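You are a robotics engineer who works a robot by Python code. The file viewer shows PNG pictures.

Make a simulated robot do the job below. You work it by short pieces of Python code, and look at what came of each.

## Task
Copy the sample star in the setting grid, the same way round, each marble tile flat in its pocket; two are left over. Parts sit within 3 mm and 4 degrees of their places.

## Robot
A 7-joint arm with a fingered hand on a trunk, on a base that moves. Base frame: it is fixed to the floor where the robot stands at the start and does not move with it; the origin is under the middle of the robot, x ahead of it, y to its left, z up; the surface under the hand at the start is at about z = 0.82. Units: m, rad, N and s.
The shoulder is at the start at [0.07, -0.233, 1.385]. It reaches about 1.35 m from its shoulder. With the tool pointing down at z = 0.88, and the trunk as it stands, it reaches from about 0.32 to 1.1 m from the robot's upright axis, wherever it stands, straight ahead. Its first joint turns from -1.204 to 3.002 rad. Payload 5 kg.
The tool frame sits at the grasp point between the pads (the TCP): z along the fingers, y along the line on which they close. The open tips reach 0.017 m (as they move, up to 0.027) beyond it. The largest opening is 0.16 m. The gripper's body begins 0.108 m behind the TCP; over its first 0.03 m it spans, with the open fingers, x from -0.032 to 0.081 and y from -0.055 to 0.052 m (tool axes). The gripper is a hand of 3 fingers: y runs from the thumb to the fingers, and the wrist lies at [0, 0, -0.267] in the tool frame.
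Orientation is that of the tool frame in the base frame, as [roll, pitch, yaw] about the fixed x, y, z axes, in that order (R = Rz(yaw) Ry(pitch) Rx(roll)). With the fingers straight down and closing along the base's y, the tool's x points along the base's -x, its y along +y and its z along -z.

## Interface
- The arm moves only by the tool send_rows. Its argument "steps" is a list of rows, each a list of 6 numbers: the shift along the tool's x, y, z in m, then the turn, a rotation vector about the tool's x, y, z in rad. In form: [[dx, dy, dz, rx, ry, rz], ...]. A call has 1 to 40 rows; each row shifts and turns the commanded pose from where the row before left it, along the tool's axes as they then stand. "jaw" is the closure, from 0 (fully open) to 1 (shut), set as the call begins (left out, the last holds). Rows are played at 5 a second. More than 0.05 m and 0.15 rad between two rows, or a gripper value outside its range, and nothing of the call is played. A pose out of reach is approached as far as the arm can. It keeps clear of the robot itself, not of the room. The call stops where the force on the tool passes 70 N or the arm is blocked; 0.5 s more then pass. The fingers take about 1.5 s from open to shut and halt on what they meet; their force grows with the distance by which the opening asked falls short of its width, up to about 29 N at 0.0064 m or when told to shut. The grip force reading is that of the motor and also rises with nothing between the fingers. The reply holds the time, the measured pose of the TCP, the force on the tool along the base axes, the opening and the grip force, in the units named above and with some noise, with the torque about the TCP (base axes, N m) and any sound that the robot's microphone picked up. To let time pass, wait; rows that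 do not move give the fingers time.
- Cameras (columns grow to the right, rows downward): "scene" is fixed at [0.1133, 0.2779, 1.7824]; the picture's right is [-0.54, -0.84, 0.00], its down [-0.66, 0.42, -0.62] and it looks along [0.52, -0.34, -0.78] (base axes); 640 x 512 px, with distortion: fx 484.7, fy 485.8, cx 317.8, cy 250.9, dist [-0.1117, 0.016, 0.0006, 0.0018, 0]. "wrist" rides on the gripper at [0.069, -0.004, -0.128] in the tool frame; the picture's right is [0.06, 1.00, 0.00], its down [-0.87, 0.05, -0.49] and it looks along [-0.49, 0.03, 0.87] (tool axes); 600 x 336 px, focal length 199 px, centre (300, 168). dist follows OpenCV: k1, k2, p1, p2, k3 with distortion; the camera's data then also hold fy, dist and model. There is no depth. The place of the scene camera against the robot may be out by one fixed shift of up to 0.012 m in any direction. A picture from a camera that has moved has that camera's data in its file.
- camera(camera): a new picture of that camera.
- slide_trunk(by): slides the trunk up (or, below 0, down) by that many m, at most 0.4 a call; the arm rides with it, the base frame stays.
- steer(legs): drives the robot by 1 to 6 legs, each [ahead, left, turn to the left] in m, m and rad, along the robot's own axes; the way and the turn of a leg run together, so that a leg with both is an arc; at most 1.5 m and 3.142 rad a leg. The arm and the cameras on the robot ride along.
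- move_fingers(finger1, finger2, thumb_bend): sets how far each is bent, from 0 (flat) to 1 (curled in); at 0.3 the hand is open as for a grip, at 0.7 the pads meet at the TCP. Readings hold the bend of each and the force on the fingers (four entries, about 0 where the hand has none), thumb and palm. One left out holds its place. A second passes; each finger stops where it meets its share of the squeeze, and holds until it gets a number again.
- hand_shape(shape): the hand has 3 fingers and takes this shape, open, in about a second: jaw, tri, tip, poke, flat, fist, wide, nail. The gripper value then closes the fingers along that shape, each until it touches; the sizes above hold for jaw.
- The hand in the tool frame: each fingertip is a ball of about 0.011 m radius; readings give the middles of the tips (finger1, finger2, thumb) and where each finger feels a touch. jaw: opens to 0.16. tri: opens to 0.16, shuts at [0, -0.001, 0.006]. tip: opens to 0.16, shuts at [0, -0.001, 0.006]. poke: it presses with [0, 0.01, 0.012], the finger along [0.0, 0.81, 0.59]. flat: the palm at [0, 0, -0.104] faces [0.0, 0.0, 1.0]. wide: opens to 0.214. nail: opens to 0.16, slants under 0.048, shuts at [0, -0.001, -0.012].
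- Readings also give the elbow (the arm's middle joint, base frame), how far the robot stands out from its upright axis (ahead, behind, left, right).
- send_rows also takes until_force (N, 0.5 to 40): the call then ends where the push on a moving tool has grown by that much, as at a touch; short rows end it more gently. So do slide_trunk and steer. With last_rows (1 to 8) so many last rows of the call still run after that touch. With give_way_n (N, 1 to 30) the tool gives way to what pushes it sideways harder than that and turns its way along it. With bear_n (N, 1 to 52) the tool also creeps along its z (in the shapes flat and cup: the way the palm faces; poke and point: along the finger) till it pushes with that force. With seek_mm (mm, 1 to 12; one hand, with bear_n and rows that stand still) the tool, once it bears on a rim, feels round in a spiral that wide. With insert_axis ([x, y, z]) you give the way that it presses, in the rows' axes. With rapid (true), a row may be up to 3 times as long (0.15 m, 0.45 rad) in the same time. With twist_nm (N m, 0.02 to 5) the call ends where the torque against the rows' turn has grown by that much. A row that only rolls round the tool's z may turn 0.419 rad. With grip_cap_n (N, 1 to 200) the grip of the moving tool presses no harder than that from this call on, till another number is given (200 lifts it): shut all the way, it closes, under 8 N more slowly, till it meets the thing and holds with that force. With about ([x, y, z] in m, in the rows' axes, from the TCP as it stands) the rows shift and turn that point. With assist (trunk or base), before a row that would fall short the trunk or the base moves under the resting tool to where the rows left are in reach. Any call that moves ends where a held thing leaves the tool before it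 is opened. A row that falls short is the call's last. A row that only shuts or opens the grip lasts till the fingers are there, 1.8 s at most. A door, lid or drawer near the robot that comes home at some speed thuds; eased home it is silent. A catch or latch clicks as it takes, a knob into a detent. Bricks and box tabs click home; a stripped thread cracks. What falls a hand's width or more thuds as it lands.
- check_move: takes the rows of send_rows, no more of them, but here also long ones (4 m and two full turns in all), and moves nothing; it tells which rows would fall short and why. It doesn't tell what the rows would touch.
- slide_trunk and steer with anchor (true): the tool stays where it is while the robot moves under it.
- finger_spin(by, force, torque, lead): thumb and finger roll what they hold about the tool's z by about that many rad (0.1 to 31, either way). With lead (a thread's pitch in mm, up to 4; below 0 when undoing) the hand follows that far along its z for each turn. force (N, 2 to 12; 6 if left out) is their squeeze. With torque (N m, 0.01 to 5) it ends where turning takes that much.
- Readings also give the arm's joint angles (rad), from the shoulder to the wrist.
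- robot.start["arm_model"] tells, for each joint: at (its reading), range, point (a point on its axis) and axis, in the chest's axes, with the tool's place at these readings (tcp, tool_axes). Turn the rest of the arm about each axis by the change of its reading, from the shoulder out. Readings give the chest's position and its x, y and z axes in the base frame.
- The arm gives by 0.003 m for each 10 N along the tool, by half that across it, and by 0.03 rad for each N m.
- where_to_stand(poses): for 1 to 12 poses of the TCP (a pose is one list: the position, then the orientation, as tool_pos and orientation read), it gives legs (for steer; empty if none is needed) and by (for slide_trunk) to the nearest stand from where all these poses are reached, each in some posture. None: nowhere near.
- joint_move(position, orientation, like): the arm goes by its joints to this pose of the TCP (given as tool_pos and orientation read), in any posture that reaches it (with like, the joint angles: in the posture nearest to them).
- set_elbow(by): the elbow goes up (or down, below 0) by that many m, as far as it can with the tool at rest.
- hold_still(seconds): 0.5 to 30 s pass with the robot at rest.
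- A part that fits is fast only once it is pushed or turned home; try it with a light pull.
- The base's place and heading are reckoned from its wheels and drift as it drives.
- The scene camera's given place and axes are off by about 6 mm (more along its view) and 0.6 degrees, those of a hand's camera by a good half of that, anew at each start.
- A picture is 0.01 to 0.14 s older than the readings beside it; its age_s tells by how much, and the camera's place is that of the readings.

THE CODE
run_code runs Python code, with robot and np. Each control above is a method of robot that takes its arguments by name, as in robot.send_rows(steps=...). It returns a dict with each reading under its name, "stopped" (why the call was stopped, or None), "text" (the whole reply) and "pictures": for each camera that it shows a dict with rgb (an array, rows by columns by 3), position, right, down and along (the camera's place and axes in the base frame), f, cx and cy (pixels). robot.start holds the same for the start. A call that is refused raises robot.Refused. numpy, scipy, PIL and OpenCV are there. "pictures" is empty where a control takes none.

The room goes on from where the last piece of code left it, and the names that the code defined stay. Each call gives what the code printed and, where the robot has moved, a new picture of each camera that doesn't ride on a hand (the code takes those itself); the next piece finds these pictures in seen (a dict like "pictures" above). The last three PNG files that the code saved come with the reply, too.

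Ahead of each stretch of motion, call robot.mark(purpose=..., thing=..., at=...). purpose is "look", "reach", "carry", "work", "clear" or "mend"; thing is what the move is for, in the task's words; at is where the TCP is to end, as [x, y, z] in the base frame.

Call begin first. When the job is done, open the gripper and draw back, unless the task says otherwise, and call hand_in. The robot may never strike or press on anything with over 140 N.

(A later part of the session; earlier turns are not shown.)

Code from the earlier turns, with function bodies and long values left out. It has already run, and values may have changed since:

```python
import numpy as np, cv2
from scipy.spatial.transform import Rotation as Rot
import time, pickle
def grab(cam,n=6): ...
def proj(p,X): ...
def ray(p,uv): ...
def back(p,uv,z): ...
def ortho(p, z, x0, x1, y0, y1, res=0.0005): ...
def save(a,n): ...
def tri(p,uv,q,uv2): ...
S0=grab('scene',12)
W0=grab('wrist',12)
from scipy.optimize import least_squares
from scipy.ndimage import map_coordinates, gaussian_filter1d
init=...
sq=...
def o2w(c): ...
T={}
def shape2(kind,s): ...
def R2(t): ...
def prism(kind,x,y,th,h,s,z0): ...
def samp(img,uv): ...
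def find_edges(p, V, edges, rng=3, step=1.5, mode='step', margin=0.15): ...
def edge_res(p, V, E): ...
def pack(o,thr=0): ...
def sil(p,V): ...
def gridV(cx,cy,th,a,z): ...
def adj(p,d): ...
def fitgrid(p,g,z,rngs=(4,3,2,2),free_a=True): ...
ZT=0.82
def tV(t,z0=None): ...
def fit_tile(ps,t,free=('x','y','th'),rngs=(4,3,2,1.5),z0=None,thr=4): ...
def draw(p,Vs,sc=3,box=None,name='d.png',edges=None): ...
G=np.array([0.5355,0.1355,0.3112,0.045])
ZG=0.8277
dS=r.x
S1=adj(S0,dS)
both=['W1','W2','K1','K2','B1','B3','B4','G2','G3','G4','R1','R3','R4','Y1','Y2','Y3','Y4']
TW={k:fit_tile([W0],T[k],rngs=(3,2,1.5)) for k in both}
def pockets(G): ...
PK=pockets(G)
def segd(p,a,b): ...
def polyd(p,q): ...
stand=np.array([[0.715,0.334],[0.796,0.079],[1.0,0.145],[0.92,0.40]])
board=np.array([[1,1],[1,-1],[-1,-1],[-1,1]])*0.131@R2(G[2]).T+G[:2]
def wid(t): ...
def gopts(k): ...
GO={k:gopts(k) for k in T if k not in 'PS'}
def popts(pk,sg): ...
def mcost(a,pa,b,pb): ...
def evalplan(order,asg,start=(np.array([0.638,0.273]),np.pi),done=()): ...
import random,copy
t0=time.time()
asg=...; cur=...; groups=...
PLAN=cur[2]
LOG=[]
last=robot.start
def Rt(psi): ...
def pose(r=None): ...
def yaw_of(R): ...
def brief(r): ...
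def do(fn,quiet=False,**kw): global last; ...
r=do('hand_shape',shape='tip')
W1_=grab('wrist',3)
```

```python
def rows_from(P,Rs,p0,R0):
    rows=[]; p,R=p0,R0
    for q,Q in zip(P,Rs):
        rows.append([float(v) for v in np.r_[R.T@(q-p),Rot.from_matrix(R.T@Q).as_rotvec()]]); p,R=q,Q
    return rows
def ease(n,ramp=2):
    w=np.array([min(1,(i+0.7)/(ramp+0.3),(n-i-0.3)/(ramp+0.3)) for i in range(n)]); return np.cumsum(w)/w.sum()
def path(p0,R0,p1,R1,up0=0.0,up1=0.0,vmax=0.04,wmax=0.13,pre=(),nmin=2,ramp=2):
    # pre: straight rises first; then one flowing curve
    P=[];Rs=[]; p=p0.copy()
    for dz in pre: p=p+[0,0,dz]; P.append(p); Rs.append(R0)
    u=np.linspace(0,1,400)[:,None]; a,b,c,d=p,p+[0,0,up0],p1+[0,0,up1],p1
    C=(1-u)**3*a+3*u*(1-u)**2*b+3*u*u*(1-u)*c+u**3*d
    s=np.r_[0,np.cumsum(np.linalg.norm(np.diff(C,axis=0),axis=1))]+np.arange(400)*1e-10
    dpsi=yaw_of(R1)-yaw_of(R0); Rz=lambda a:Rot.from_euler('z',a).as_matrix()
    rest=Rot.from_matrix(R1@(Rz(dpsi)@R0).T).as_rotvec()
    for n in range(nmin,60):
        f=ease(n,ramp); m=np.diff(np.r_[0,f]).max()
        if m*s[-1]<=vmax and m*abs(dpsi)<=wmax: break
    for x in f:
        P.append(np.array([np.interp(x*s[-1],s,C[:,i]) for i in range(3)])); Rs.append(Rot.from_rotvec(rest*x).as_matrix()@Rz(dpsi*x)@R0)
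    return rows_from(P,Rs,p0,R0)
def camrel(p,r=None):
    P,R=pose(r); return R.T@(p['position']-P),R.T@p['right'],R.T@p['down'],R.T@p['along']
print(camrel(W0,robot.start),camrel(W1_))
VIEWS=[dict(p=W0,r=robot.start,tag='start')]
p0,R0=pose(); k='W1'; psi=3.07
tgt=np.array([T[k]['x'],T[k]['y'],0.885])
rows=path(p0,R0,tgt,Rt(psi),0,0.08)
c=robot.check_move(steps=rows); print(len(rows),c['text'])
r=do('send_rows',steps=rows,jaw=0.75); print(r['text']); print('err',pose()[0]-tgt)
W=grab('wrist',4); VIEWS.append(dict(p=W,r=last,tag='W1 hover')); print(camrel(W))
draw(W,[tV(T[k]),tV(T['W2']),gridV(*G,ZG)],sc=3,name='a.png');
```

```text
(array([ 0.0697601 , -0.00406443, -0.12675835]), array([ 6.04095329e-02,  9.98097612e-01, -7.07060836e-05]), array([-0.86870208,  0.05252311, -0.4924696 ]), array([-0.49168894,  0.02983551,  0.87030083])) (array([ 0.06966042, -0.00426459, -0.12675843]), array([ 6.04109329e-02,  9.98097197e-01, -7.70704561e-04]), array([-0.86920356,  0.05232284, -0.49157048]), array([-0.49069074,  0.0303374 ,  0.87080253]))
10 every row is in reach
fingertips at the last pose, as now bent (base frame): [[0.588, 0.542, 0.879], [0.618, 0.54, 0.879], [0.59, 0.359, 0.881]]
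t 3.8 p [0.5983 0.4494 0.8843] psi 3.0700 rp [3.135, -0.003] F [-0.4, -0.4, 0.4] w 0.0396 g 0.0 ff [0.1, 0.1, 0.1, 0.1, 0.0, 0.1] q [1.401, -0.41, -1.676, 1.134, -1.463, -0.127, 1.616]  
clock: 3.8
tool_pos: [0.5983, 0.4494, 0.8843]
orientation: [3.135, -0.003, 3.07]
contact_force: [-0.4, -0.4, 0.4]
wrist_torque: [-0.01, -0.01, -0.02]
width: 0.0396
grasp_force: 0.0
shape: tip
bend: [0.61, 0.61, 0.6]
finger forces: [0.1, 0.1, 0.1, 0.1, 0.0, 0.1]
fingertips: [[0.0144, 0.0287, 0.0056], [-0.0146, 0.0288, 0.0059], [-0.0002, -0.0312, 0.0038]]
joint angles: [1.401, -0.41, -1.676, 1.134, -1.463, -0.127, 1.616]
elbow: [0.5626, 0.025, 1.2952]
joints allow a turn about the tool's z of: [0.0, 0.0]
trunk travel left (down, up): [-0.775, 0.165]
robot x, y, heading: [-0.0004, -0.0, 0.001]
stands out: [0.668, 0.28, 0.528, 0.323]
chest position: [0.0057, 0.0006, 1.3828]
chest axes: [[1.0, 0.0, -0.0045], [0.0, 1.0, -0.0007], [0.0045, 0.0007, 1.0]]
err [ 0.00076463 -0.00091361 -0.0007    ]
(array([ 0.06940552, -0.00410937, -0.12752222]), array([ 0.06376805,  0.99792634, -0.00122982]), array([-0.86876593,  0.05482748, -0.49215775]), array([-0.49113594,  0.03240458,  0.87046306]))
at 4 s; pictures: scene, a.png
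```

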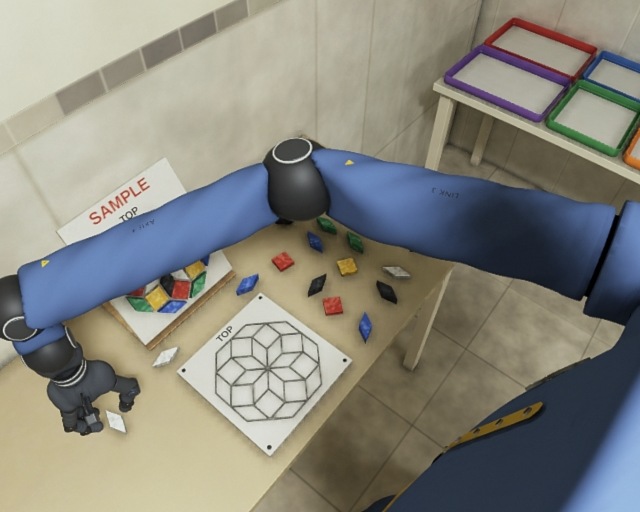

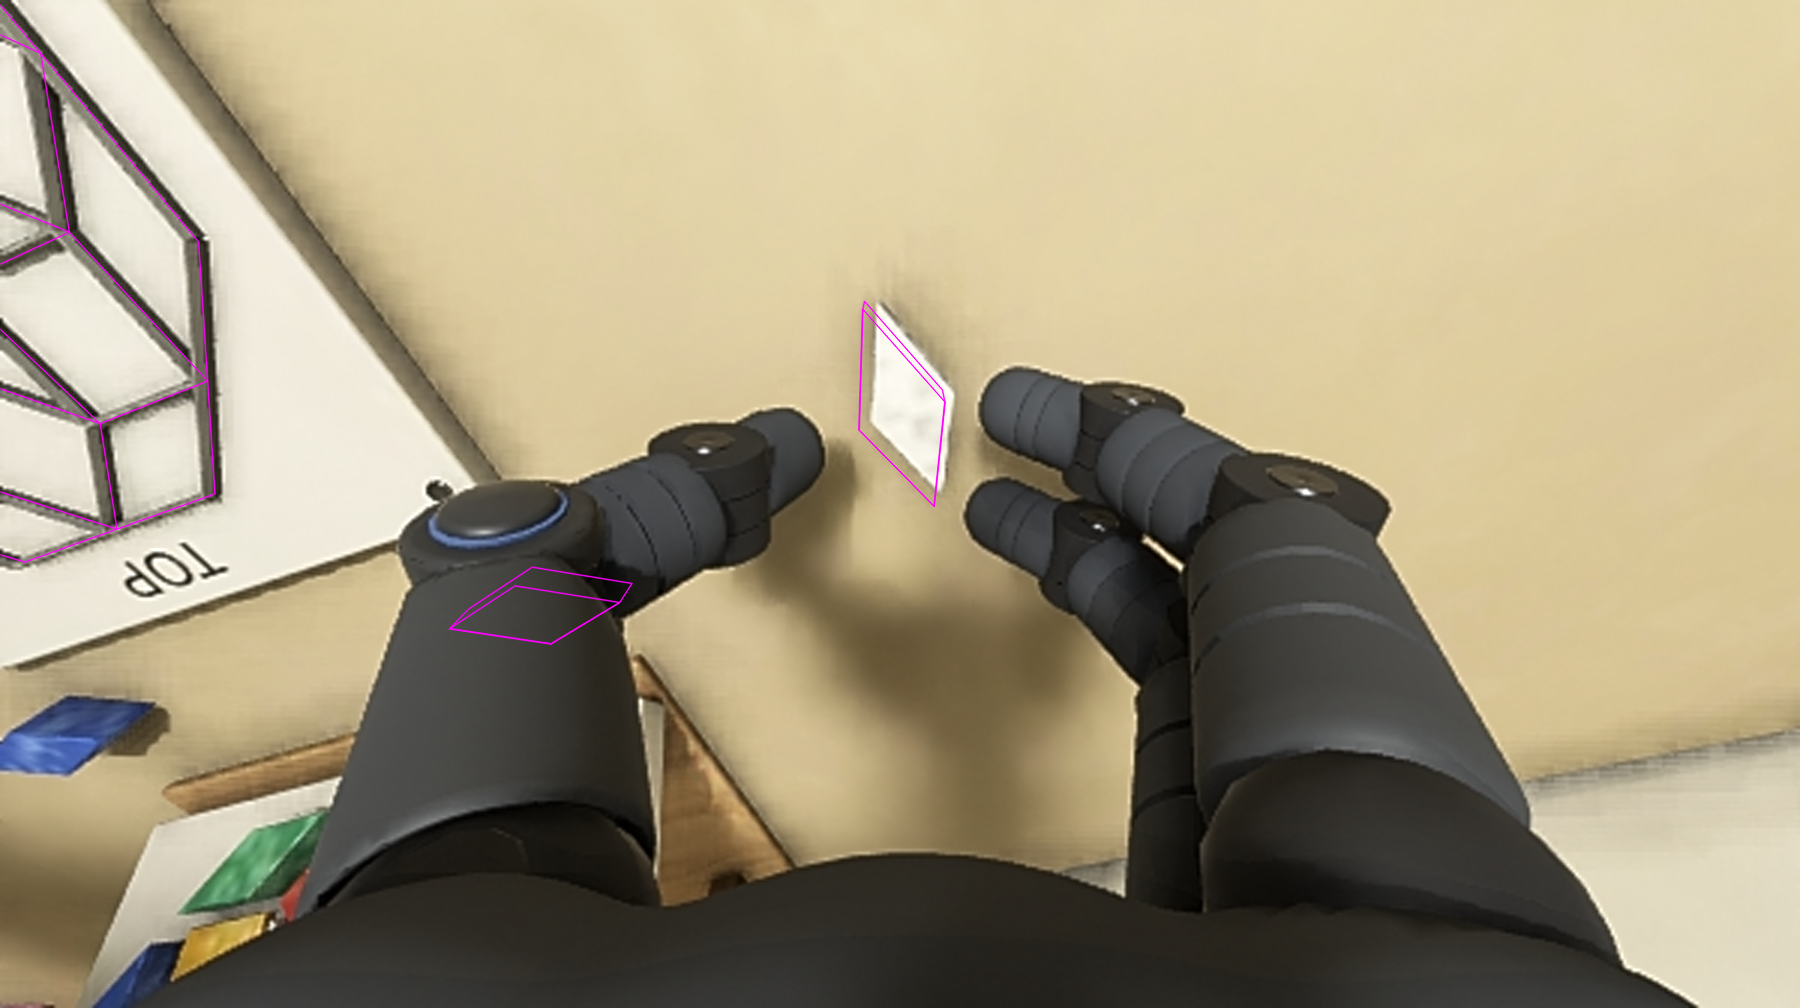

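```python
AM=robot.start['arm_model']; qa=np.array(AM['at']); QR=np.array(AM['range']); AP=np.array(AM['point']); AX=np.array(AM['axis']); AX/=np.linalg.norm(AX,axis=1)[:,None]
def fk(q,chest=None,CA=None):
    R=np.eye(3); t=np.zeros(3)
    for i in range(7):
        Ri=Rot.from_rotvec(AX[i]*(q[i]-qa[i])).as_matrix(); t=t+R@(AP[i]-Ri@AP[i]); R=R@Ri
    p=R@np.array(AM['tcp'])+t; Rr=R@np.array(AM['tool_axes']).T
    CA=np.array(last['chest axes']).T if CA is None else CA; ch=np.array(last['chest position']) if chest is None else chest
    return CA@p+ch,CA@Rr
print(fk(last['joint angles']),pose())
from scipy.optimize import minimize
def margin(p,psi,dz,q0):
    ch=np.array(last['chest position'])+[0,0,dz]
    def con(x):
        a,R=fk(x[:7],ch); return np.r_[a-p,0.3*Rot.from_matrix(R@Rt(psi).T).as_rotvec()]
    r=minimize(lambda x:-x[7],np.r_[q0,0],constraints=[dict(type='eq',fun=con),dict(type='ineq',fun=lambda x:np.r_[x[:7]-QR[:,0]-x[7],QR[:,1]-x[:7]-x[7]])],method='SLSQP',options=dict(maxiter=60))
    return round(r.x[7],2) if abs(con(r.x)).max()<1e-3 else None, r.x[:7].round(2)
q0=np.array(last['joint angles'])
for dz in (0.1,0,-0.1,-0.2):
    print(dz,[(n,margin(np.array([x,y,0.835]),ps,dz,q0)[0]) for n,x,y,ps in [('W1',.597,.45,3.07),('W2',.677,.307,4.5),('grid',.535,.135,4),('gridL',.5,.24,4),('gridN',.44,.1,4),('B2',.506,-.092,4),('W4',.69,-.43,3.8),('Y4',1.053,-.3,3.04),('R4',.95,-.34,4)]])
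p0,R0=pose()
print(robot.check_move(steps=path(p0,R0,np.array([0.597,0.452,0.832]),Rt(3.07)))['text'])
save(cv2.resize(W['rgb'][80:230,190:440],None,fx=7,fy=7,interpolation=cv2.INTER_CUBIC)*1.2,'a.png')
S=grab('scene',4); save(cv2.resize(S['rgb'][340:450,30:160],None,fx=10,fy=10,interpolation=cv2.INTER_CUBIC)*1.2,'b.png')
```

```text
(array([0.59294177, 0.45014356, 0.88762927]), array([[-0.99752448,  0.07088441,  0.00212485],
       [ 0.07090554,  0.99746141,  0.0068402 ],
       [-0.00163477,  0.00697508, -1.00001824]])) (array([0.5983, 0.4494, 0.8843]), array([[-0.99743385,  0.07154968, -0.00252067],
       [ 0.07153119,  0.99741525,  0.00679031],
       [ 0.003     ,  0.00659258, -0.99997377]]))
0.1 [('W1', np.float64(-0.03)), ('W2', np.float64(0.21)), ('grid', np.float64(0.43)), ('gridL', np.float64(0.29)), ('gridN', np.float64(0.4)), ('B2', np.float64(0.42)), ('W4', np.float64(-2.31)), ('Y4', np.float64(-0.11)), ('R4', np.float64(0.45))]
0 [('W1', np.float64(-0.02)), ('W2', np.float64(0.21)), ('grid', np.float64(0.43)), ('gridL', np.float64(0.29)), ('gridN', np.float64(0.37)), ('B2', np.float64(0.3)), ('W4', np.float64(-2.2)), ('Y4', np.float64(0.29)), ('R4', np.float64(0.4))]
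-0.1 [('W1', np.float64(-0.01)), ('W2', np.float64(0.22)), ('grid', np.float64(0.44)), ('gridL', np.float64(0.29)), ('gridN', np.float64(0.28)), ('B2', np.float64(0.19)), ('W4', np.float64(-2.12)), ('Y4', np.float64(0.29)), ('R4', np.float64(0.35))]
-0.2 [('W1', np.float64(-0.01)), ('W2', np.float64(0.23)), ('grid', np.float64(0.43)), ('gridL', np.float64(0.31)), ('gridN', np.float64(0.22)), ('B2', np.float64(0.13)), ('W4', np.float64(-2.07)), ('Y4', np.float64(0.23)), ('R4', np.float64(0.3))]
would fall short: row 1 (row 1: joint 2, 5 at its end (1 is at the shoulder); short by 0.018 m and 0.017 rad; no clear posture reaches the last pose from here; it does with the base 0.071 m ahead and 0.071 to the left; it does with the tool turned by [0.192, 0.175, 0.0] rad about the base axes; with assist the robot looks for a place from which the rows are in reach)
fingertips at the last pose, as now bent (base frame): [[0.582, 0.483, 0.827], [0.612, 0.481, 0.828], [0.593, 0.423, 0.83]]
at 4 s; pictures: scene, a.png, b.png
```

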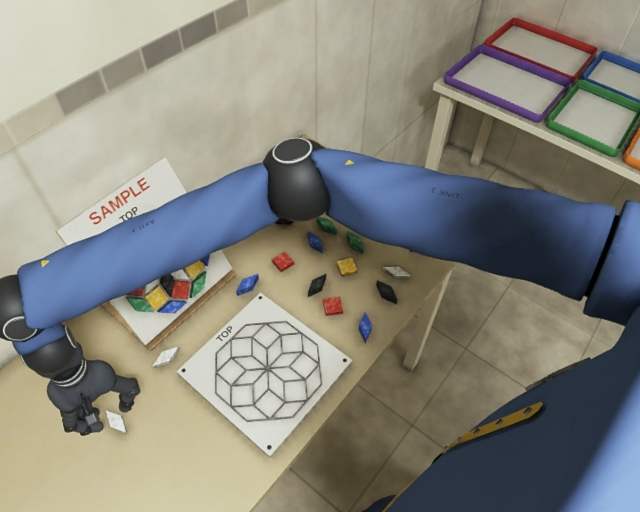

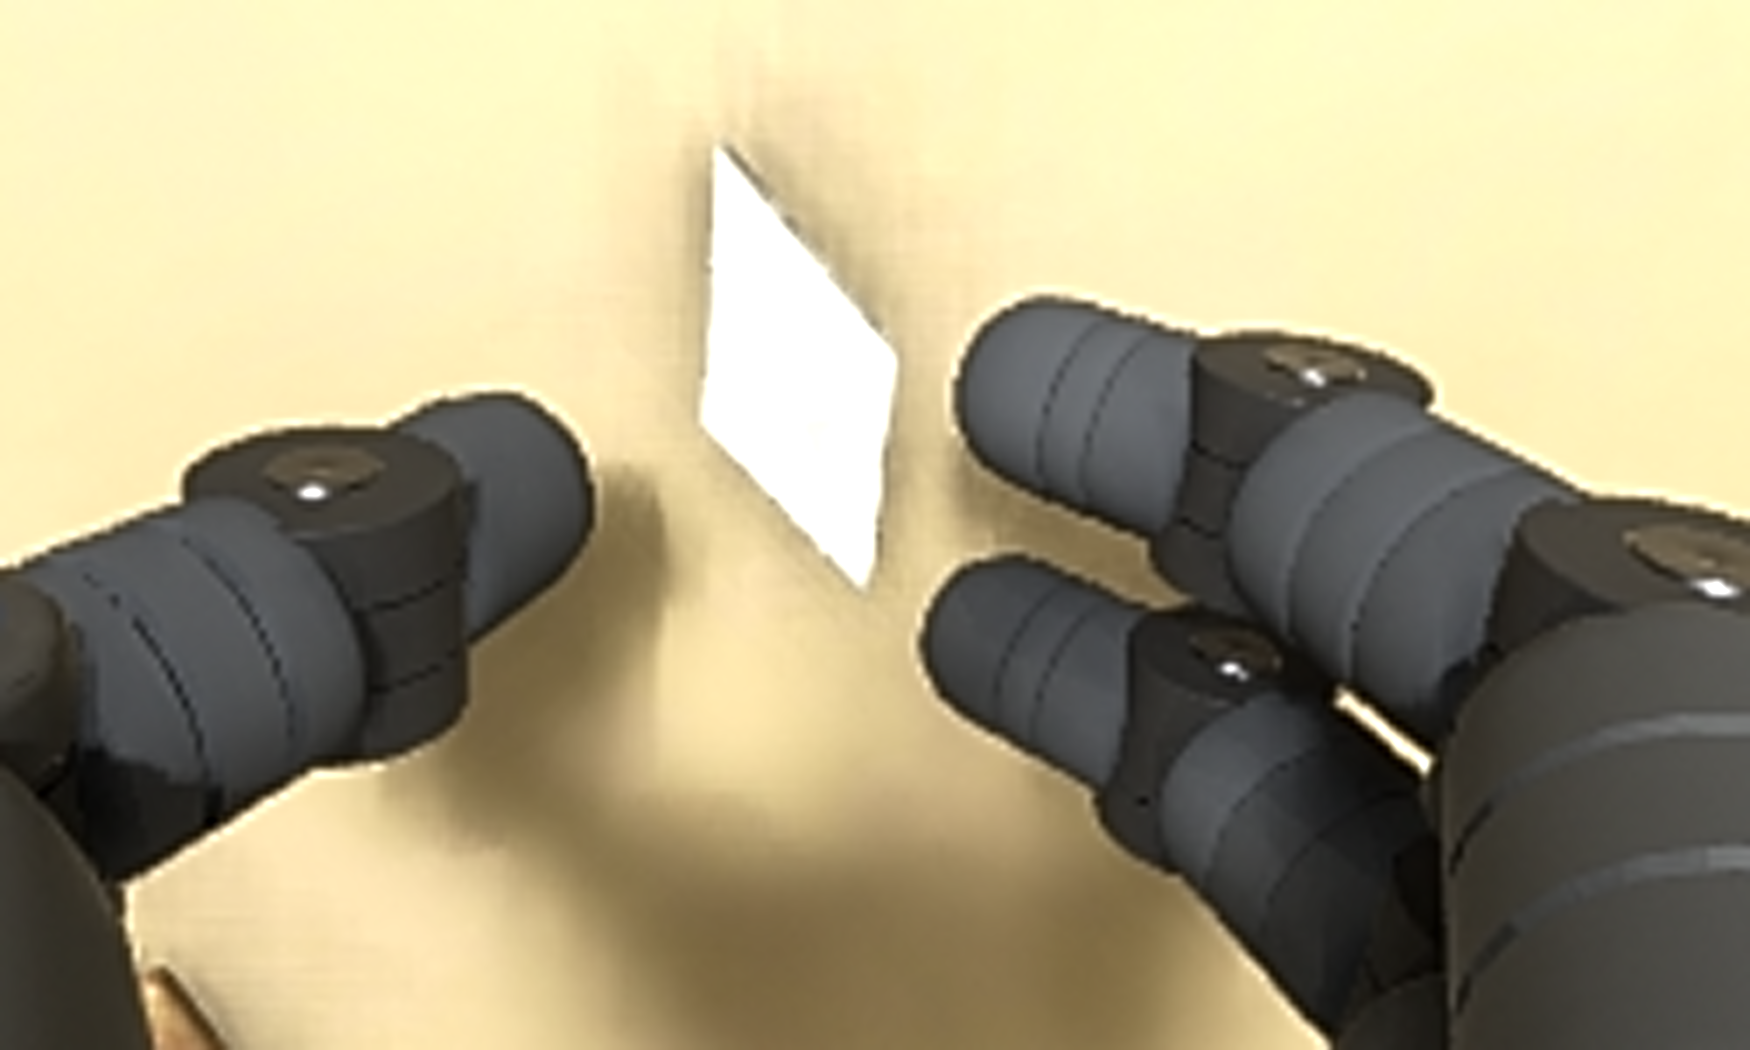

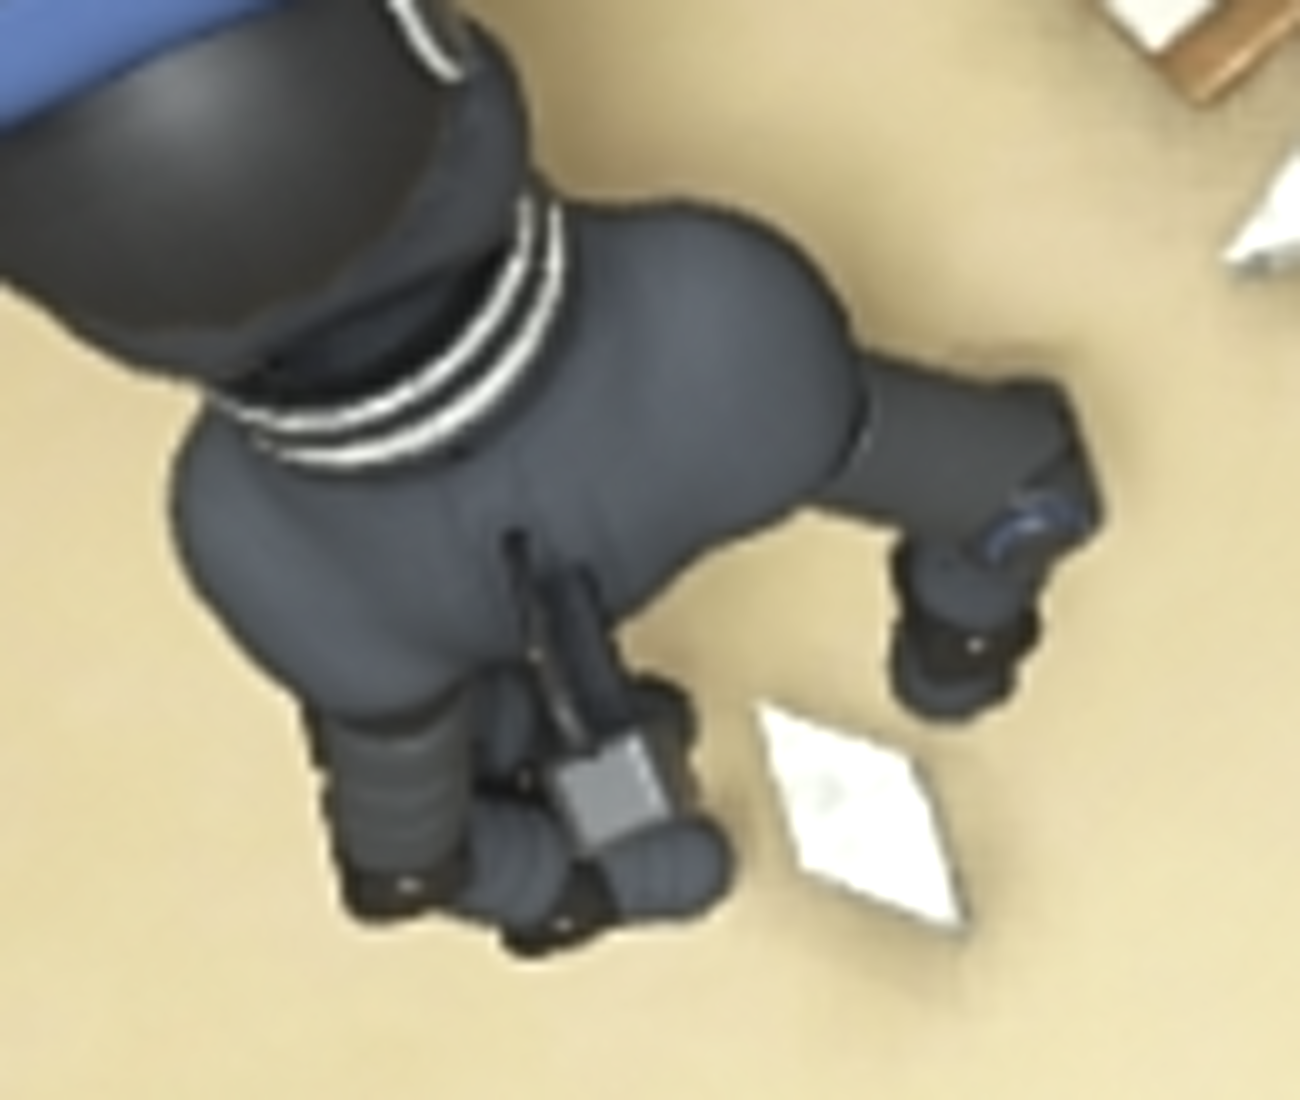

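```python
def o3(psi): return [np.pi,0,float((psi+np.pi)%(2*np.pi)-np.pi)]
ps=[[x,y,0.833]+o3(a) for x,y,a in [(.597,.46,3.46),(.59,.47,3.46),(.677,.307,4.9),(.535,.135,4),(.44,.1,4),(.506,-.092,4),(.69,-.43,4.2),(1.06,-.3,3.04),(.95,-.34,4)]]
print(robot.where_to_stand(poses=ps))
def margin2(x,y,psi,bx,by,bt,dz=0):
    q=R2(-bt)@np.array([x-bx,y-by]); best=[]
    for q0 in ([1.4,-0.2,-1.6,1.2,-1.3,0,1.0],[1.0,0.5,-1.2,1.6,-0.8,0.5,0.0]):
        m=margin(np.array([q[0],q[1],0.833]),psi-bt,dz,np.array(q0))[0]
        if m is not None: best.append(float(m))
    return max(best) if best else None
for b in [(0,0.06,0),(0,0,0.1),(0,0,0.15),(0,0,0.2)]:
    print(b,[(n,margin2(x,y,a,*b)) for n,x,y,a in [('W1',.597,.45,3.46),('grid',.535,.135,4),('gridN',.44,.1,4),('B2',.506,-.092,4),('W4',.69,-.43,3.8),('Y4',1.053,-.3,3.04)]])
def toolcam(p,r):
    a=camrel(p,r); q=dict(p); q['position'],q['right'],q['down'],q['along']=a; return q
Wt=toolcam(W,last)
def backx(p,uv,x):
    r=ray(p,np.array(uv)/3-1/3); return p['position']+r*(x-p['position'][0])/r[0]
for hw in (0.009,0.011,0.013):
    print(hw,[backx(Wt,uv,x+hw).round(4) for uv,x in [((1132,398),0.0145),((1098,520),-0.0145),((1303,482),0.0145),((708,440),0),((498,510),0)]])
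print(proj(Wt,np.array(last['fingertips']))*3+1)
```

```text
{'stopped': None, 'text': 'legs: [[0.15, 0.075, 0.0]]\nby: 0.0', 'legs': [[0.15, 0.075, 0.0]], 'by': 0.0, 'pictures': {}}
(0, 0.06, 0) [('W1', 0.09), ('grid', 0.43), ('gridN', 0.3), ('B2', 0.27), ('W4', 0.4), ('Y4', 0.17)]
(0, 0, 0.1) [('W1', 0.09), ('grid', 0.44), ('gridN', 0.33), ('B2', 0.25), ('W4', 0.39), ('Y4', 0.36)]
(0, 0, 0.15) [('W1', 0.14), ('grid', 0.43), ('gridN', 0.31), ('B2', 0.23), ('W4', 0.38), ('Y4', 0.37)]
(0, 0, 0.2) [('W1', 0.19), ('grid', 0.43), ('gridN', 0.29), ('B2', 0.21), ('W4', 0.37), ('Y4', 0.38)]
0.009 [array([0.0235, 0.0564, 0.0142]), array([-0.0055,  0.0513,  0.0031]), array([ 0.0235,  0.0738, -0.0291]), array([ 0.009 , -0.0471,  0.0064]), array([ 0.009 , -0.0757, -0.0308])]
0.011 [array([0.0255, 0.0538, 0.008 ]), array([-0.0035,  0.0498, -0.0004]), array([ 0.0255,  0.0704, -0.0334]), array([ 0.011 , -0.0457,  0.002 ]), array([ 0.011 , -0.0734, -0.034 ])]
0.013 [array([0.0275, 0.0512, 0.0019]), array([-0.0015,  0.0483, -0.0039]), array([ 0.0275,  0.067 , -0.0377]), array([ 0.013 , -0.0443, -0.0025]), array([ 0.013 , -0.071 , -0.0372])]
[[1021.31368357  439.06402951]
 [1003.71980848  539.29246202]
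 [ 773.32084538  482.21377892]]
at 4 s; pictures: scene
```

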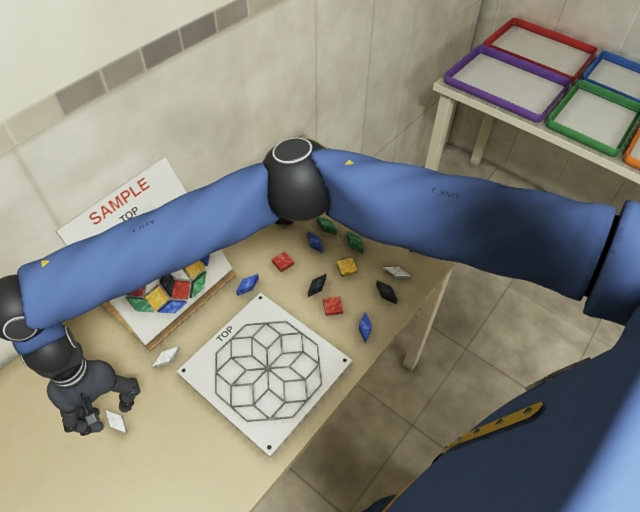

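```python
def arc_pts(p,c,r,a0,a1,rng=3.5):
    out=[]; ts=np.arange(-rng,rng+.01,0.2)
    for a in np.radians(np.linspace(a0,a1,25)):
        n=np.array([np.cos(a),np.sin(a)]); pr=samp(p['rgb'],np.array(c)+(r+ts)[:,None]*n).mean(-1)
        g=gaussian_filter1d(pr,2,order=1,mode='nearest'); k=g[1:-1].argmax()+1
        off=0.5*(g[k-1]-g[k+1])/min(g[k-1]-2*g[k]+g[k+1],-1e-9); out.append(np.array(c)+(r+ts[k]+0.2*np.clip(off,-1,1))*n)
    return np.array(out)
W0t=toolcam(W0,robot.start)
arcs=[(Wt,last['fingertips'],0,arc_pts(W,(1020/3,406/3),13.5,125,275)),(Wt,last['fingertips'],1,arc_pts(W,(1002/3,514/3),12,135,285)),(Wt,last['fingertips'],2,arc_pts(W,(780/3,451/3),14.5,-110,45)),
(W0t,robot.start['fingertips'],0,arc_pts(W0,(1264/3,424/3),14.5,150,290)),(W0t,robot.start['fingertips'],1,arc_pts(W0,(1222/3,526/3),12.5,160,270)),(W0t,robot.start['fingertips'],2,arc_pts(W0,(540/3,436/3),15.5,-110,15))]
def ballres(v):
    o=[]
    for p,tips,i,uv in arcs:
        q=adj(p,v[:6]); r=ray(q,uv); r/=np.linalg.norm(r,axis=1)[:,None]
        o.append(np.linalg.norm(np.cross(r,np.array(tips[i])-q['position']),axis=1)-v[6+(i==2)])
    return o
r=least_squares(lambda v:np.r_[np.concatenate(ballres(v))/0.0003/3,v[:3]/0.01,v[3:6]/0.006],[0,0,0,0,0,0,0.0095,0.011],loss='soft_l1'); vb=r.x
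print(vb.round(4),[(np.mean(x)*1000).round(2) for x in ballres(vb)],[(np.std(x)*1000).round(2) for x in ballres(vb)])
ims=[]
for pp,P_ in((Wt,W),(W0t,W0)):
    im=cv2.resize(np.clip(P_['rgb'][100:200,150:450],0,255).astype(np.uint8),None,fx=6,fy=6,interpolation=cv2.INTER_CUBIC)
    for p,tips,i,uv in arcs:
        if p is pp:
            for u in uv: cv2.circle(im,tuple(((u-[150,100]+.5)*6).astype(int)),2,(255,0,0),-1)
            u=proj(adj(p,vb[:6]),np.array(tips[i])); cv2.circle(im,tuple(((u-[150,100]+.5)*6).astype(int)),4,(0,255,0),-1)
    ims.append(im)
save(np.vstack(ims),'a.png')
```

```text
[-0.0048 -0.0004 -0.0066 -0.0022  0.002  -0.003   0.0102  0.0119] [np.float64(0.16), np.float64(-0.19), np.float64(0.03), np.float64(-0.07), np.float64(0.1), np.float64(-0.04)] [np.float64(0.52), np.float64(0.42), np.float64(0.22), np.float64(0.19), np.float64(0.11), np.float64(0.15)]
at 4 s; pictures: a.png
```

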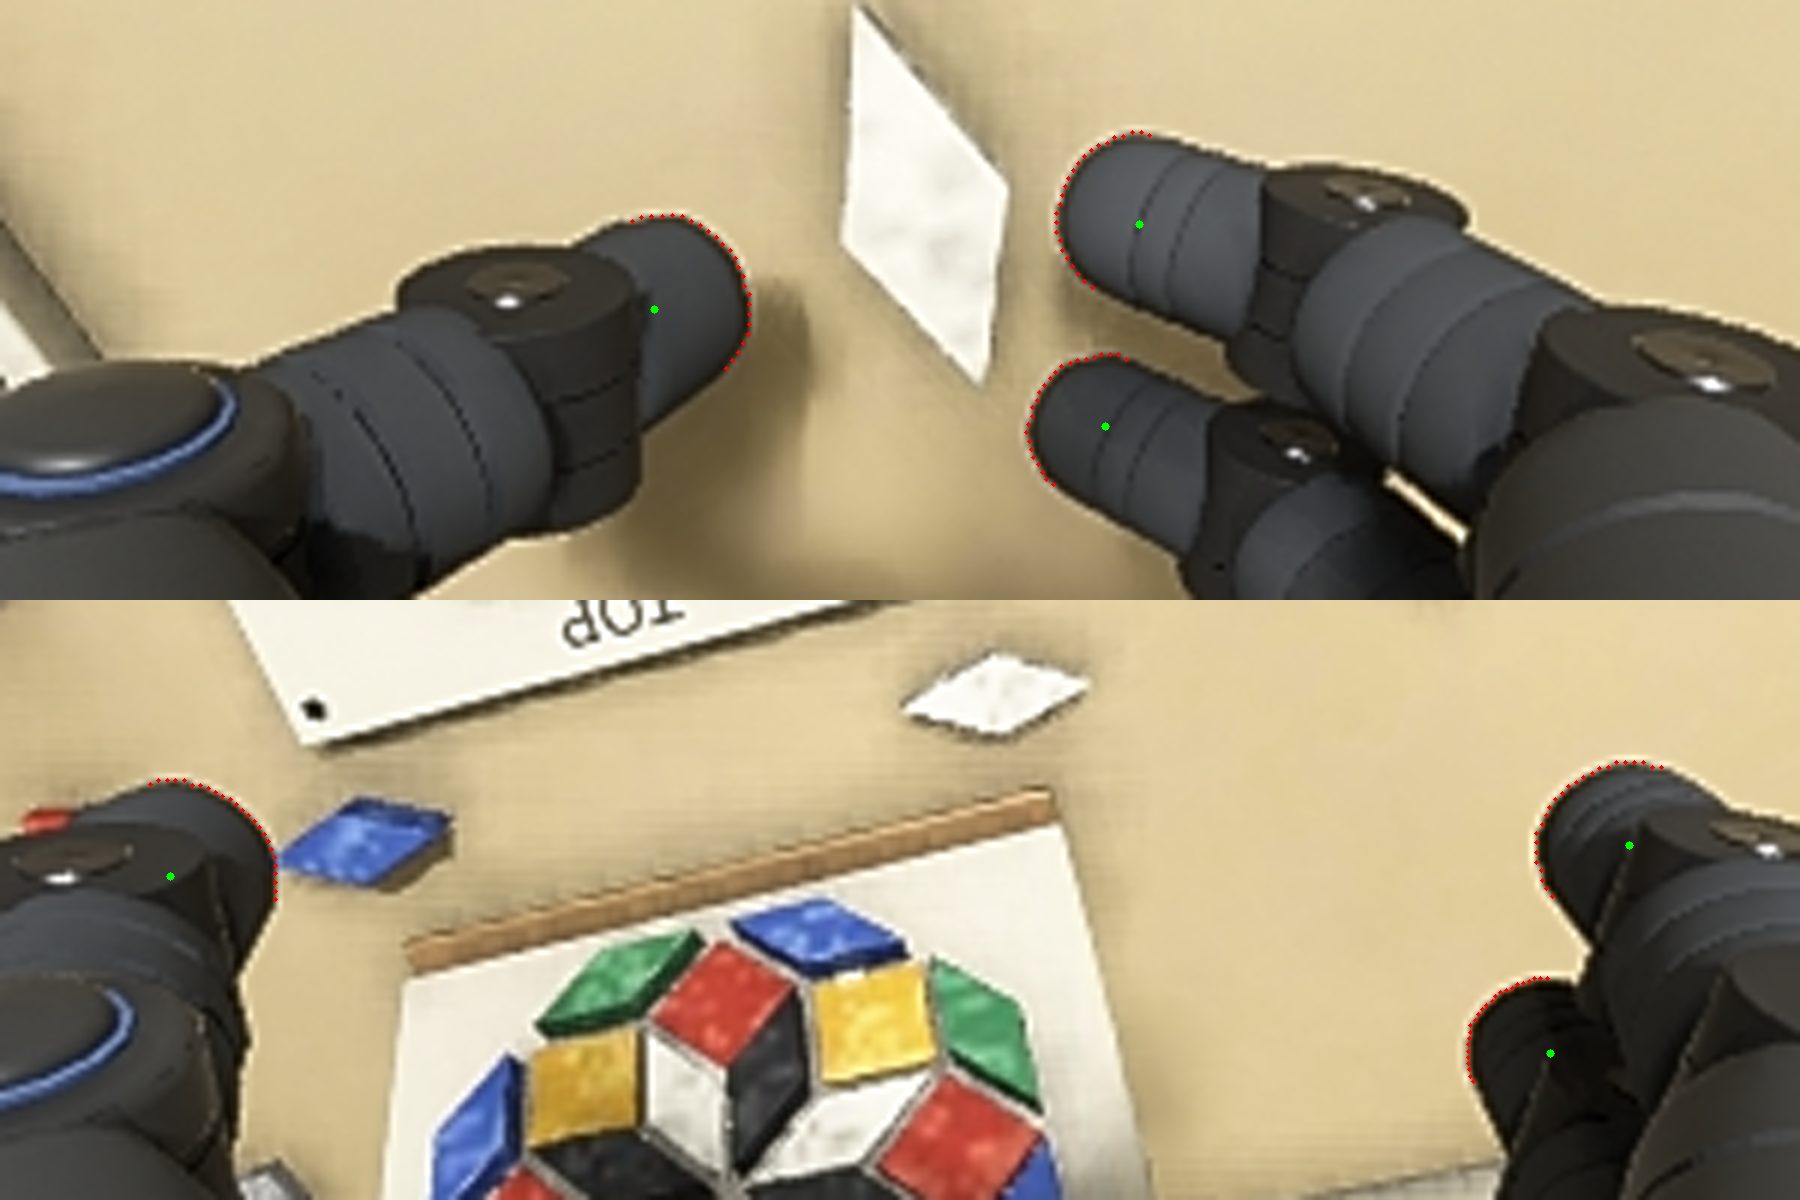

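```python
robot.mark(purpose='reach',thing='white marble tile',at=[0.602,0.452,0.84])
r=do('steer',legs=[[0,0,0.15]],anchor=True); print(r['text'])
W=grab('wrist',4); VIEWS.append(dict(p=W,r=last,tag='W1 hover2')); print(camrel(W))
S2=grab('scene',6); print({k:v for k,v in S2.items() if k!='rgb'})
draw(W,[tV(T['W1']),tV(T['W2']),gridV(*G,ZG)],sc=3,name='a.png');
```

```text
t 4.3 p [0.5984 0.4494 0.8843] psi 3.0720 rp [3.135, -0.003] F [0.1, -0.2, 1.3] w 0.041 g 0.0 ff [0.1, 0.0, 0.0, 0.0, 0.0, 0.0] q [1.401, -0.41, -1.676, 1.136, -1.463, -0.127, 1.616]  
clock: 4.3
tool_pos: [0.5984, 0.4494, 0.8843]
orientation: [3.135, -0.003, 3.072]
contact_force: [0.1, -0.2, 1.3]
wrist_torque: [-0.01, -0.01, 0.01]
width: 0.041
grasp_force: 0.0
shape: tip
bend: [0.6, 0.6, 0.59]
finger forces: [0.1, 0.0, 0.0, 0.0, 0.0, 0.0]
fingertips: [[0.0156, 0.0303, 0.0062], [-0.0149, 0.0302, 0.0061], [-0.0002, -0.0323, 0.0046]]
joint angles: [1.401, -0.41, -1.676, 1.136, -1.463, -0.127, 1.616]
elbow: [0.5626, 0.025, 1.2952]
trunk travel left (down, up): [-0.773, 0.167]
robot x, y, heading: [-0.0004, -0.0, 0.001]
stands out: [0.668, 0.28, 0.528, 0.323]
chest position: [0.0057, 0.0006, 1.3828]
chest axes: [[1.0, 0.0, -0.0045], [0.0, 1.0, -0.0008], [0.0045, 0.0008, 1.0]]
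cut short: leg 1
(array([ 0.06951504, -0.00397827, -0.12752103]), array([ 0.06177214,  0.99805187, -0.00123498]), array([-0.86866694,  0.053075  , -0.49246901]), array([-0.49140351,  0.03154181,  0.87035656]))
{'position': array([0.1133, 0.2779, 1.7824]), 'right': array([-0.5414, -0.8408,  0.    ]), 'down': array([-0.659 ,  0.4244, -0.6209]), 'along': array([ 0.5221, -0.3362, -0.7839]), 'f': 484.7, 'cx': 317.8, 'cy': 250.9, 'fy': 485.8, 'dist': array([-0.1117,  0.016 ,  0.0006,  0.0018,  0.    ]), 'model': 'radial', 'age_s': 0.077, 'std': np.float32(0.663411)}
at 4 s; pictures: scene, a.png
```

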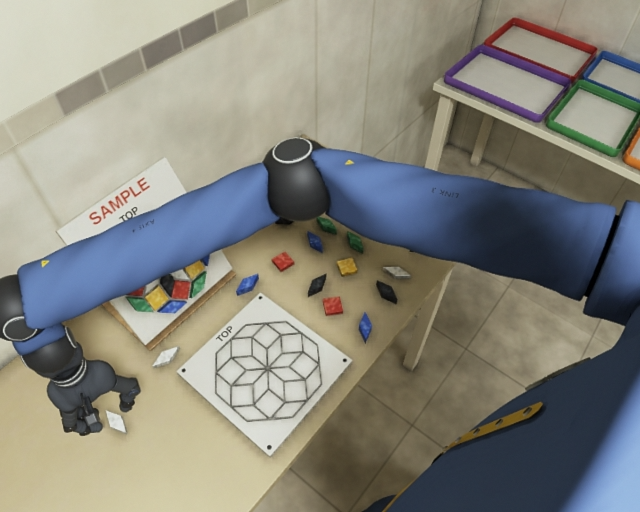

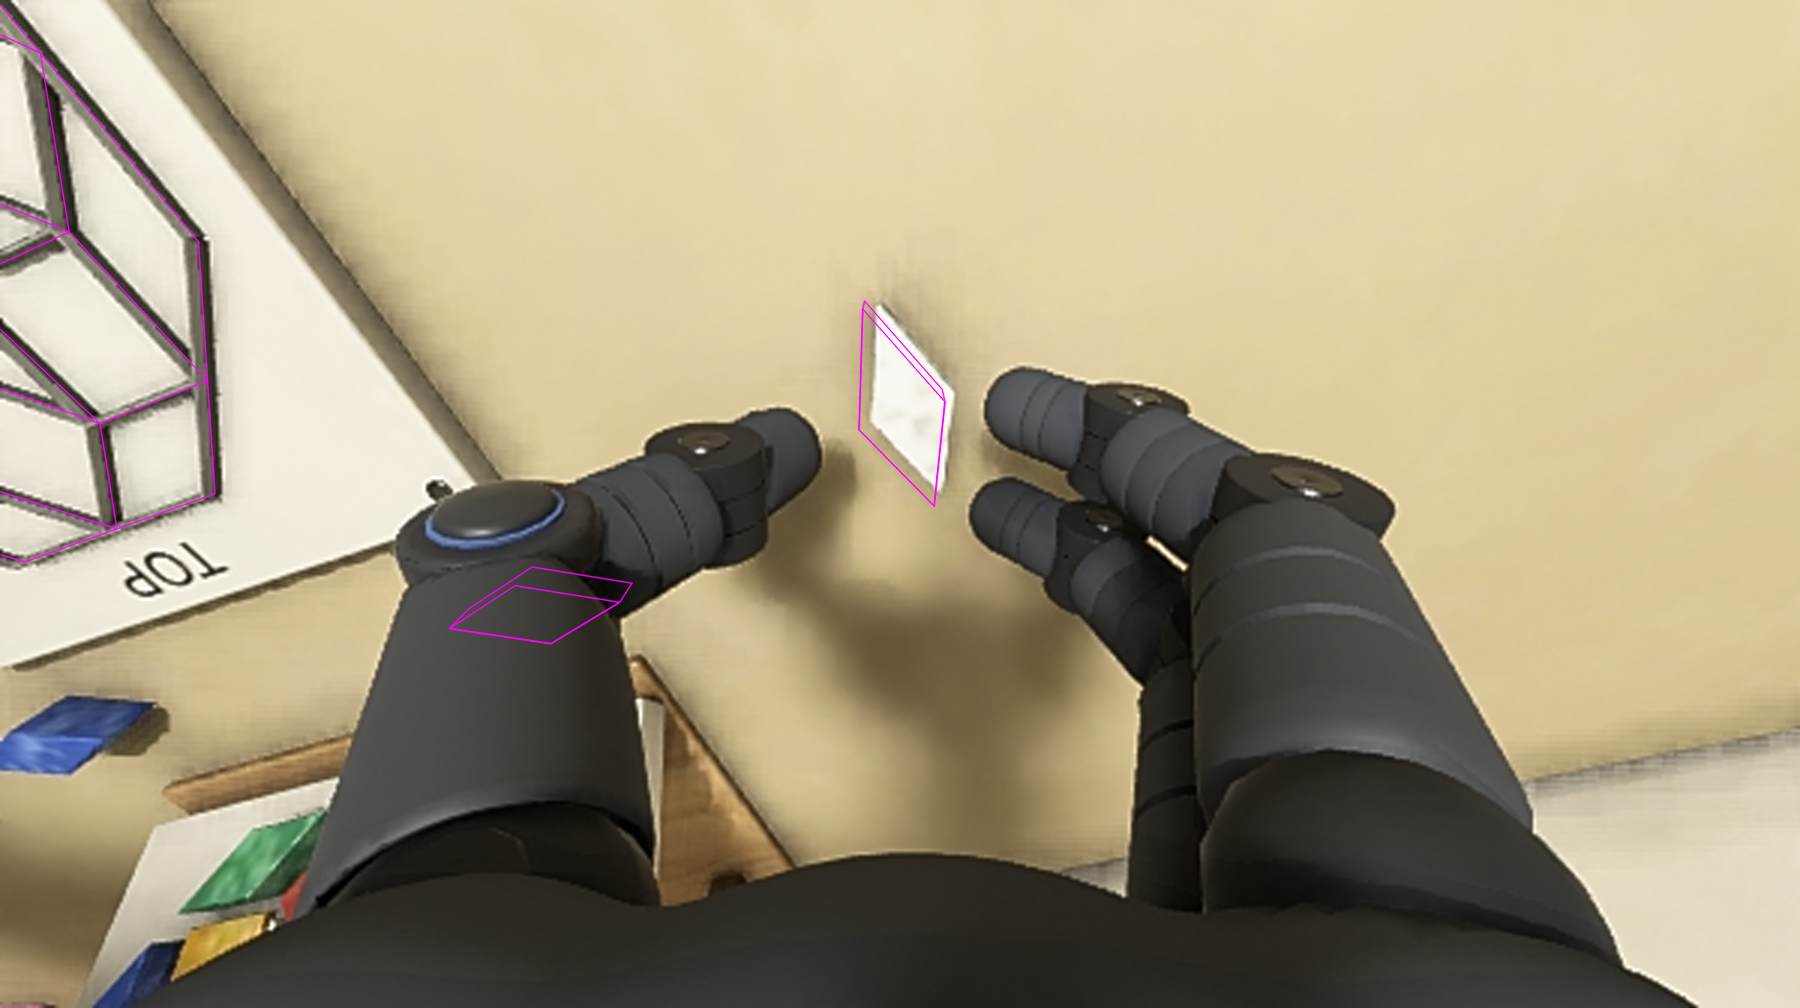

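```python
r=do('steer',legs=[[0,0,0.13]]); print(r['text'])
W=grab('wrist',4); VIEWS.append(dict(p=W,r=last,tag='after turn')); print(camrel(W))
S2=grab('scene',8); print({k:v for k,v in S2.items() if k!='rgb'})
draw(W,[tV(T['W1']),tV(T['W2']),gridV(*G,ZG)],sc=3,name='a.png');
draw(adj(S2,dS),[tV(t) for t in T.values()]+[gridV(*G,ZG)],sc=2.5,name='b.png');
```

```text
t 5.4 p [0.5349 0.5224 0.8859] psi 3.2012 rp [3.134, -0.001] F [-0.5, -1.5, -0.4] w 0.041 g 0.1 ff [0.0, 0.0, 0.0, 0.0, 0.0, 0.1] q [1.403, -0.408, -1.676, 1.136, -1.463, -0.127, 1.618]  
clock: 5.4
tool_pos: [0.5349, 0.5224, 0.8859]
orientation: [3.134, -0.001, -3.082]
contact_force: [-0.5, -1.5, -0.4]
wrist_torque: [0.0, 0.04, -0.02]
width: 0.041
grasp_force: 0.1
shape: tip
bend: [0.6, 0.6, 0.59]
finger forces: [0.0, 0.0, 0.0, 0.0, 0.0, 0.1]
fingertips: [[0.0156, 0.0303, 0.0062], [-0.0149, 0.0302, 0.0061], [-0.0002, -0.0323, 0.0046]]
joint angles: [1.403, -0.408, -1.676, 1.136, -1.463, -0.127, 1.618]
elbow: [0.5547, 0.0965, 1.2951]
trunk travel left (down, up): [-0.773, 0.167]
robot x, y, heading: [-0.0019, -0.0036, 0.131]
stands out: [0.669, 0.28, 0.527, 0.324]
chest position: [0.0056, 0.0006, 1.3828]
chest axes: [[0.9915, 0.1303, -0.0046], [-0.1303, 0.9915, -0.0001], [0.0045, 0.0007, 1.0]]
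(array([ 0.06904219, -0.00393439, -0.12776458]), array([ 6.16764166e-02,  9.98075209e-01, -2.60368513e-04]), array([-0.86851765,  0.05357621, -0.49287619]), array([-0.49186464,  0.03071798,  0.87016688]))
{'position': array([0.1133, 0.2779, 1.7824]), 'right': array([-0.5414, -0.8408,  0.    ]), 'down': array([-0.659 ,  0.4244, -0.6209]), 'along': array([ 0.5221, -0.3362, -0.7839]), 'f': 484.7, 'cx': 317.8, 'cy': 250.9, 'fy': 485.8, 'dist': array([-0.1117,  0.016 ,  0.0006,  0.0018,  0.    ]), 'model': 'radial', 'age_s': 0.045, 'std': np.float32(0.69073653)}
at 5 s; pictures: scene, a.png, b.png
```

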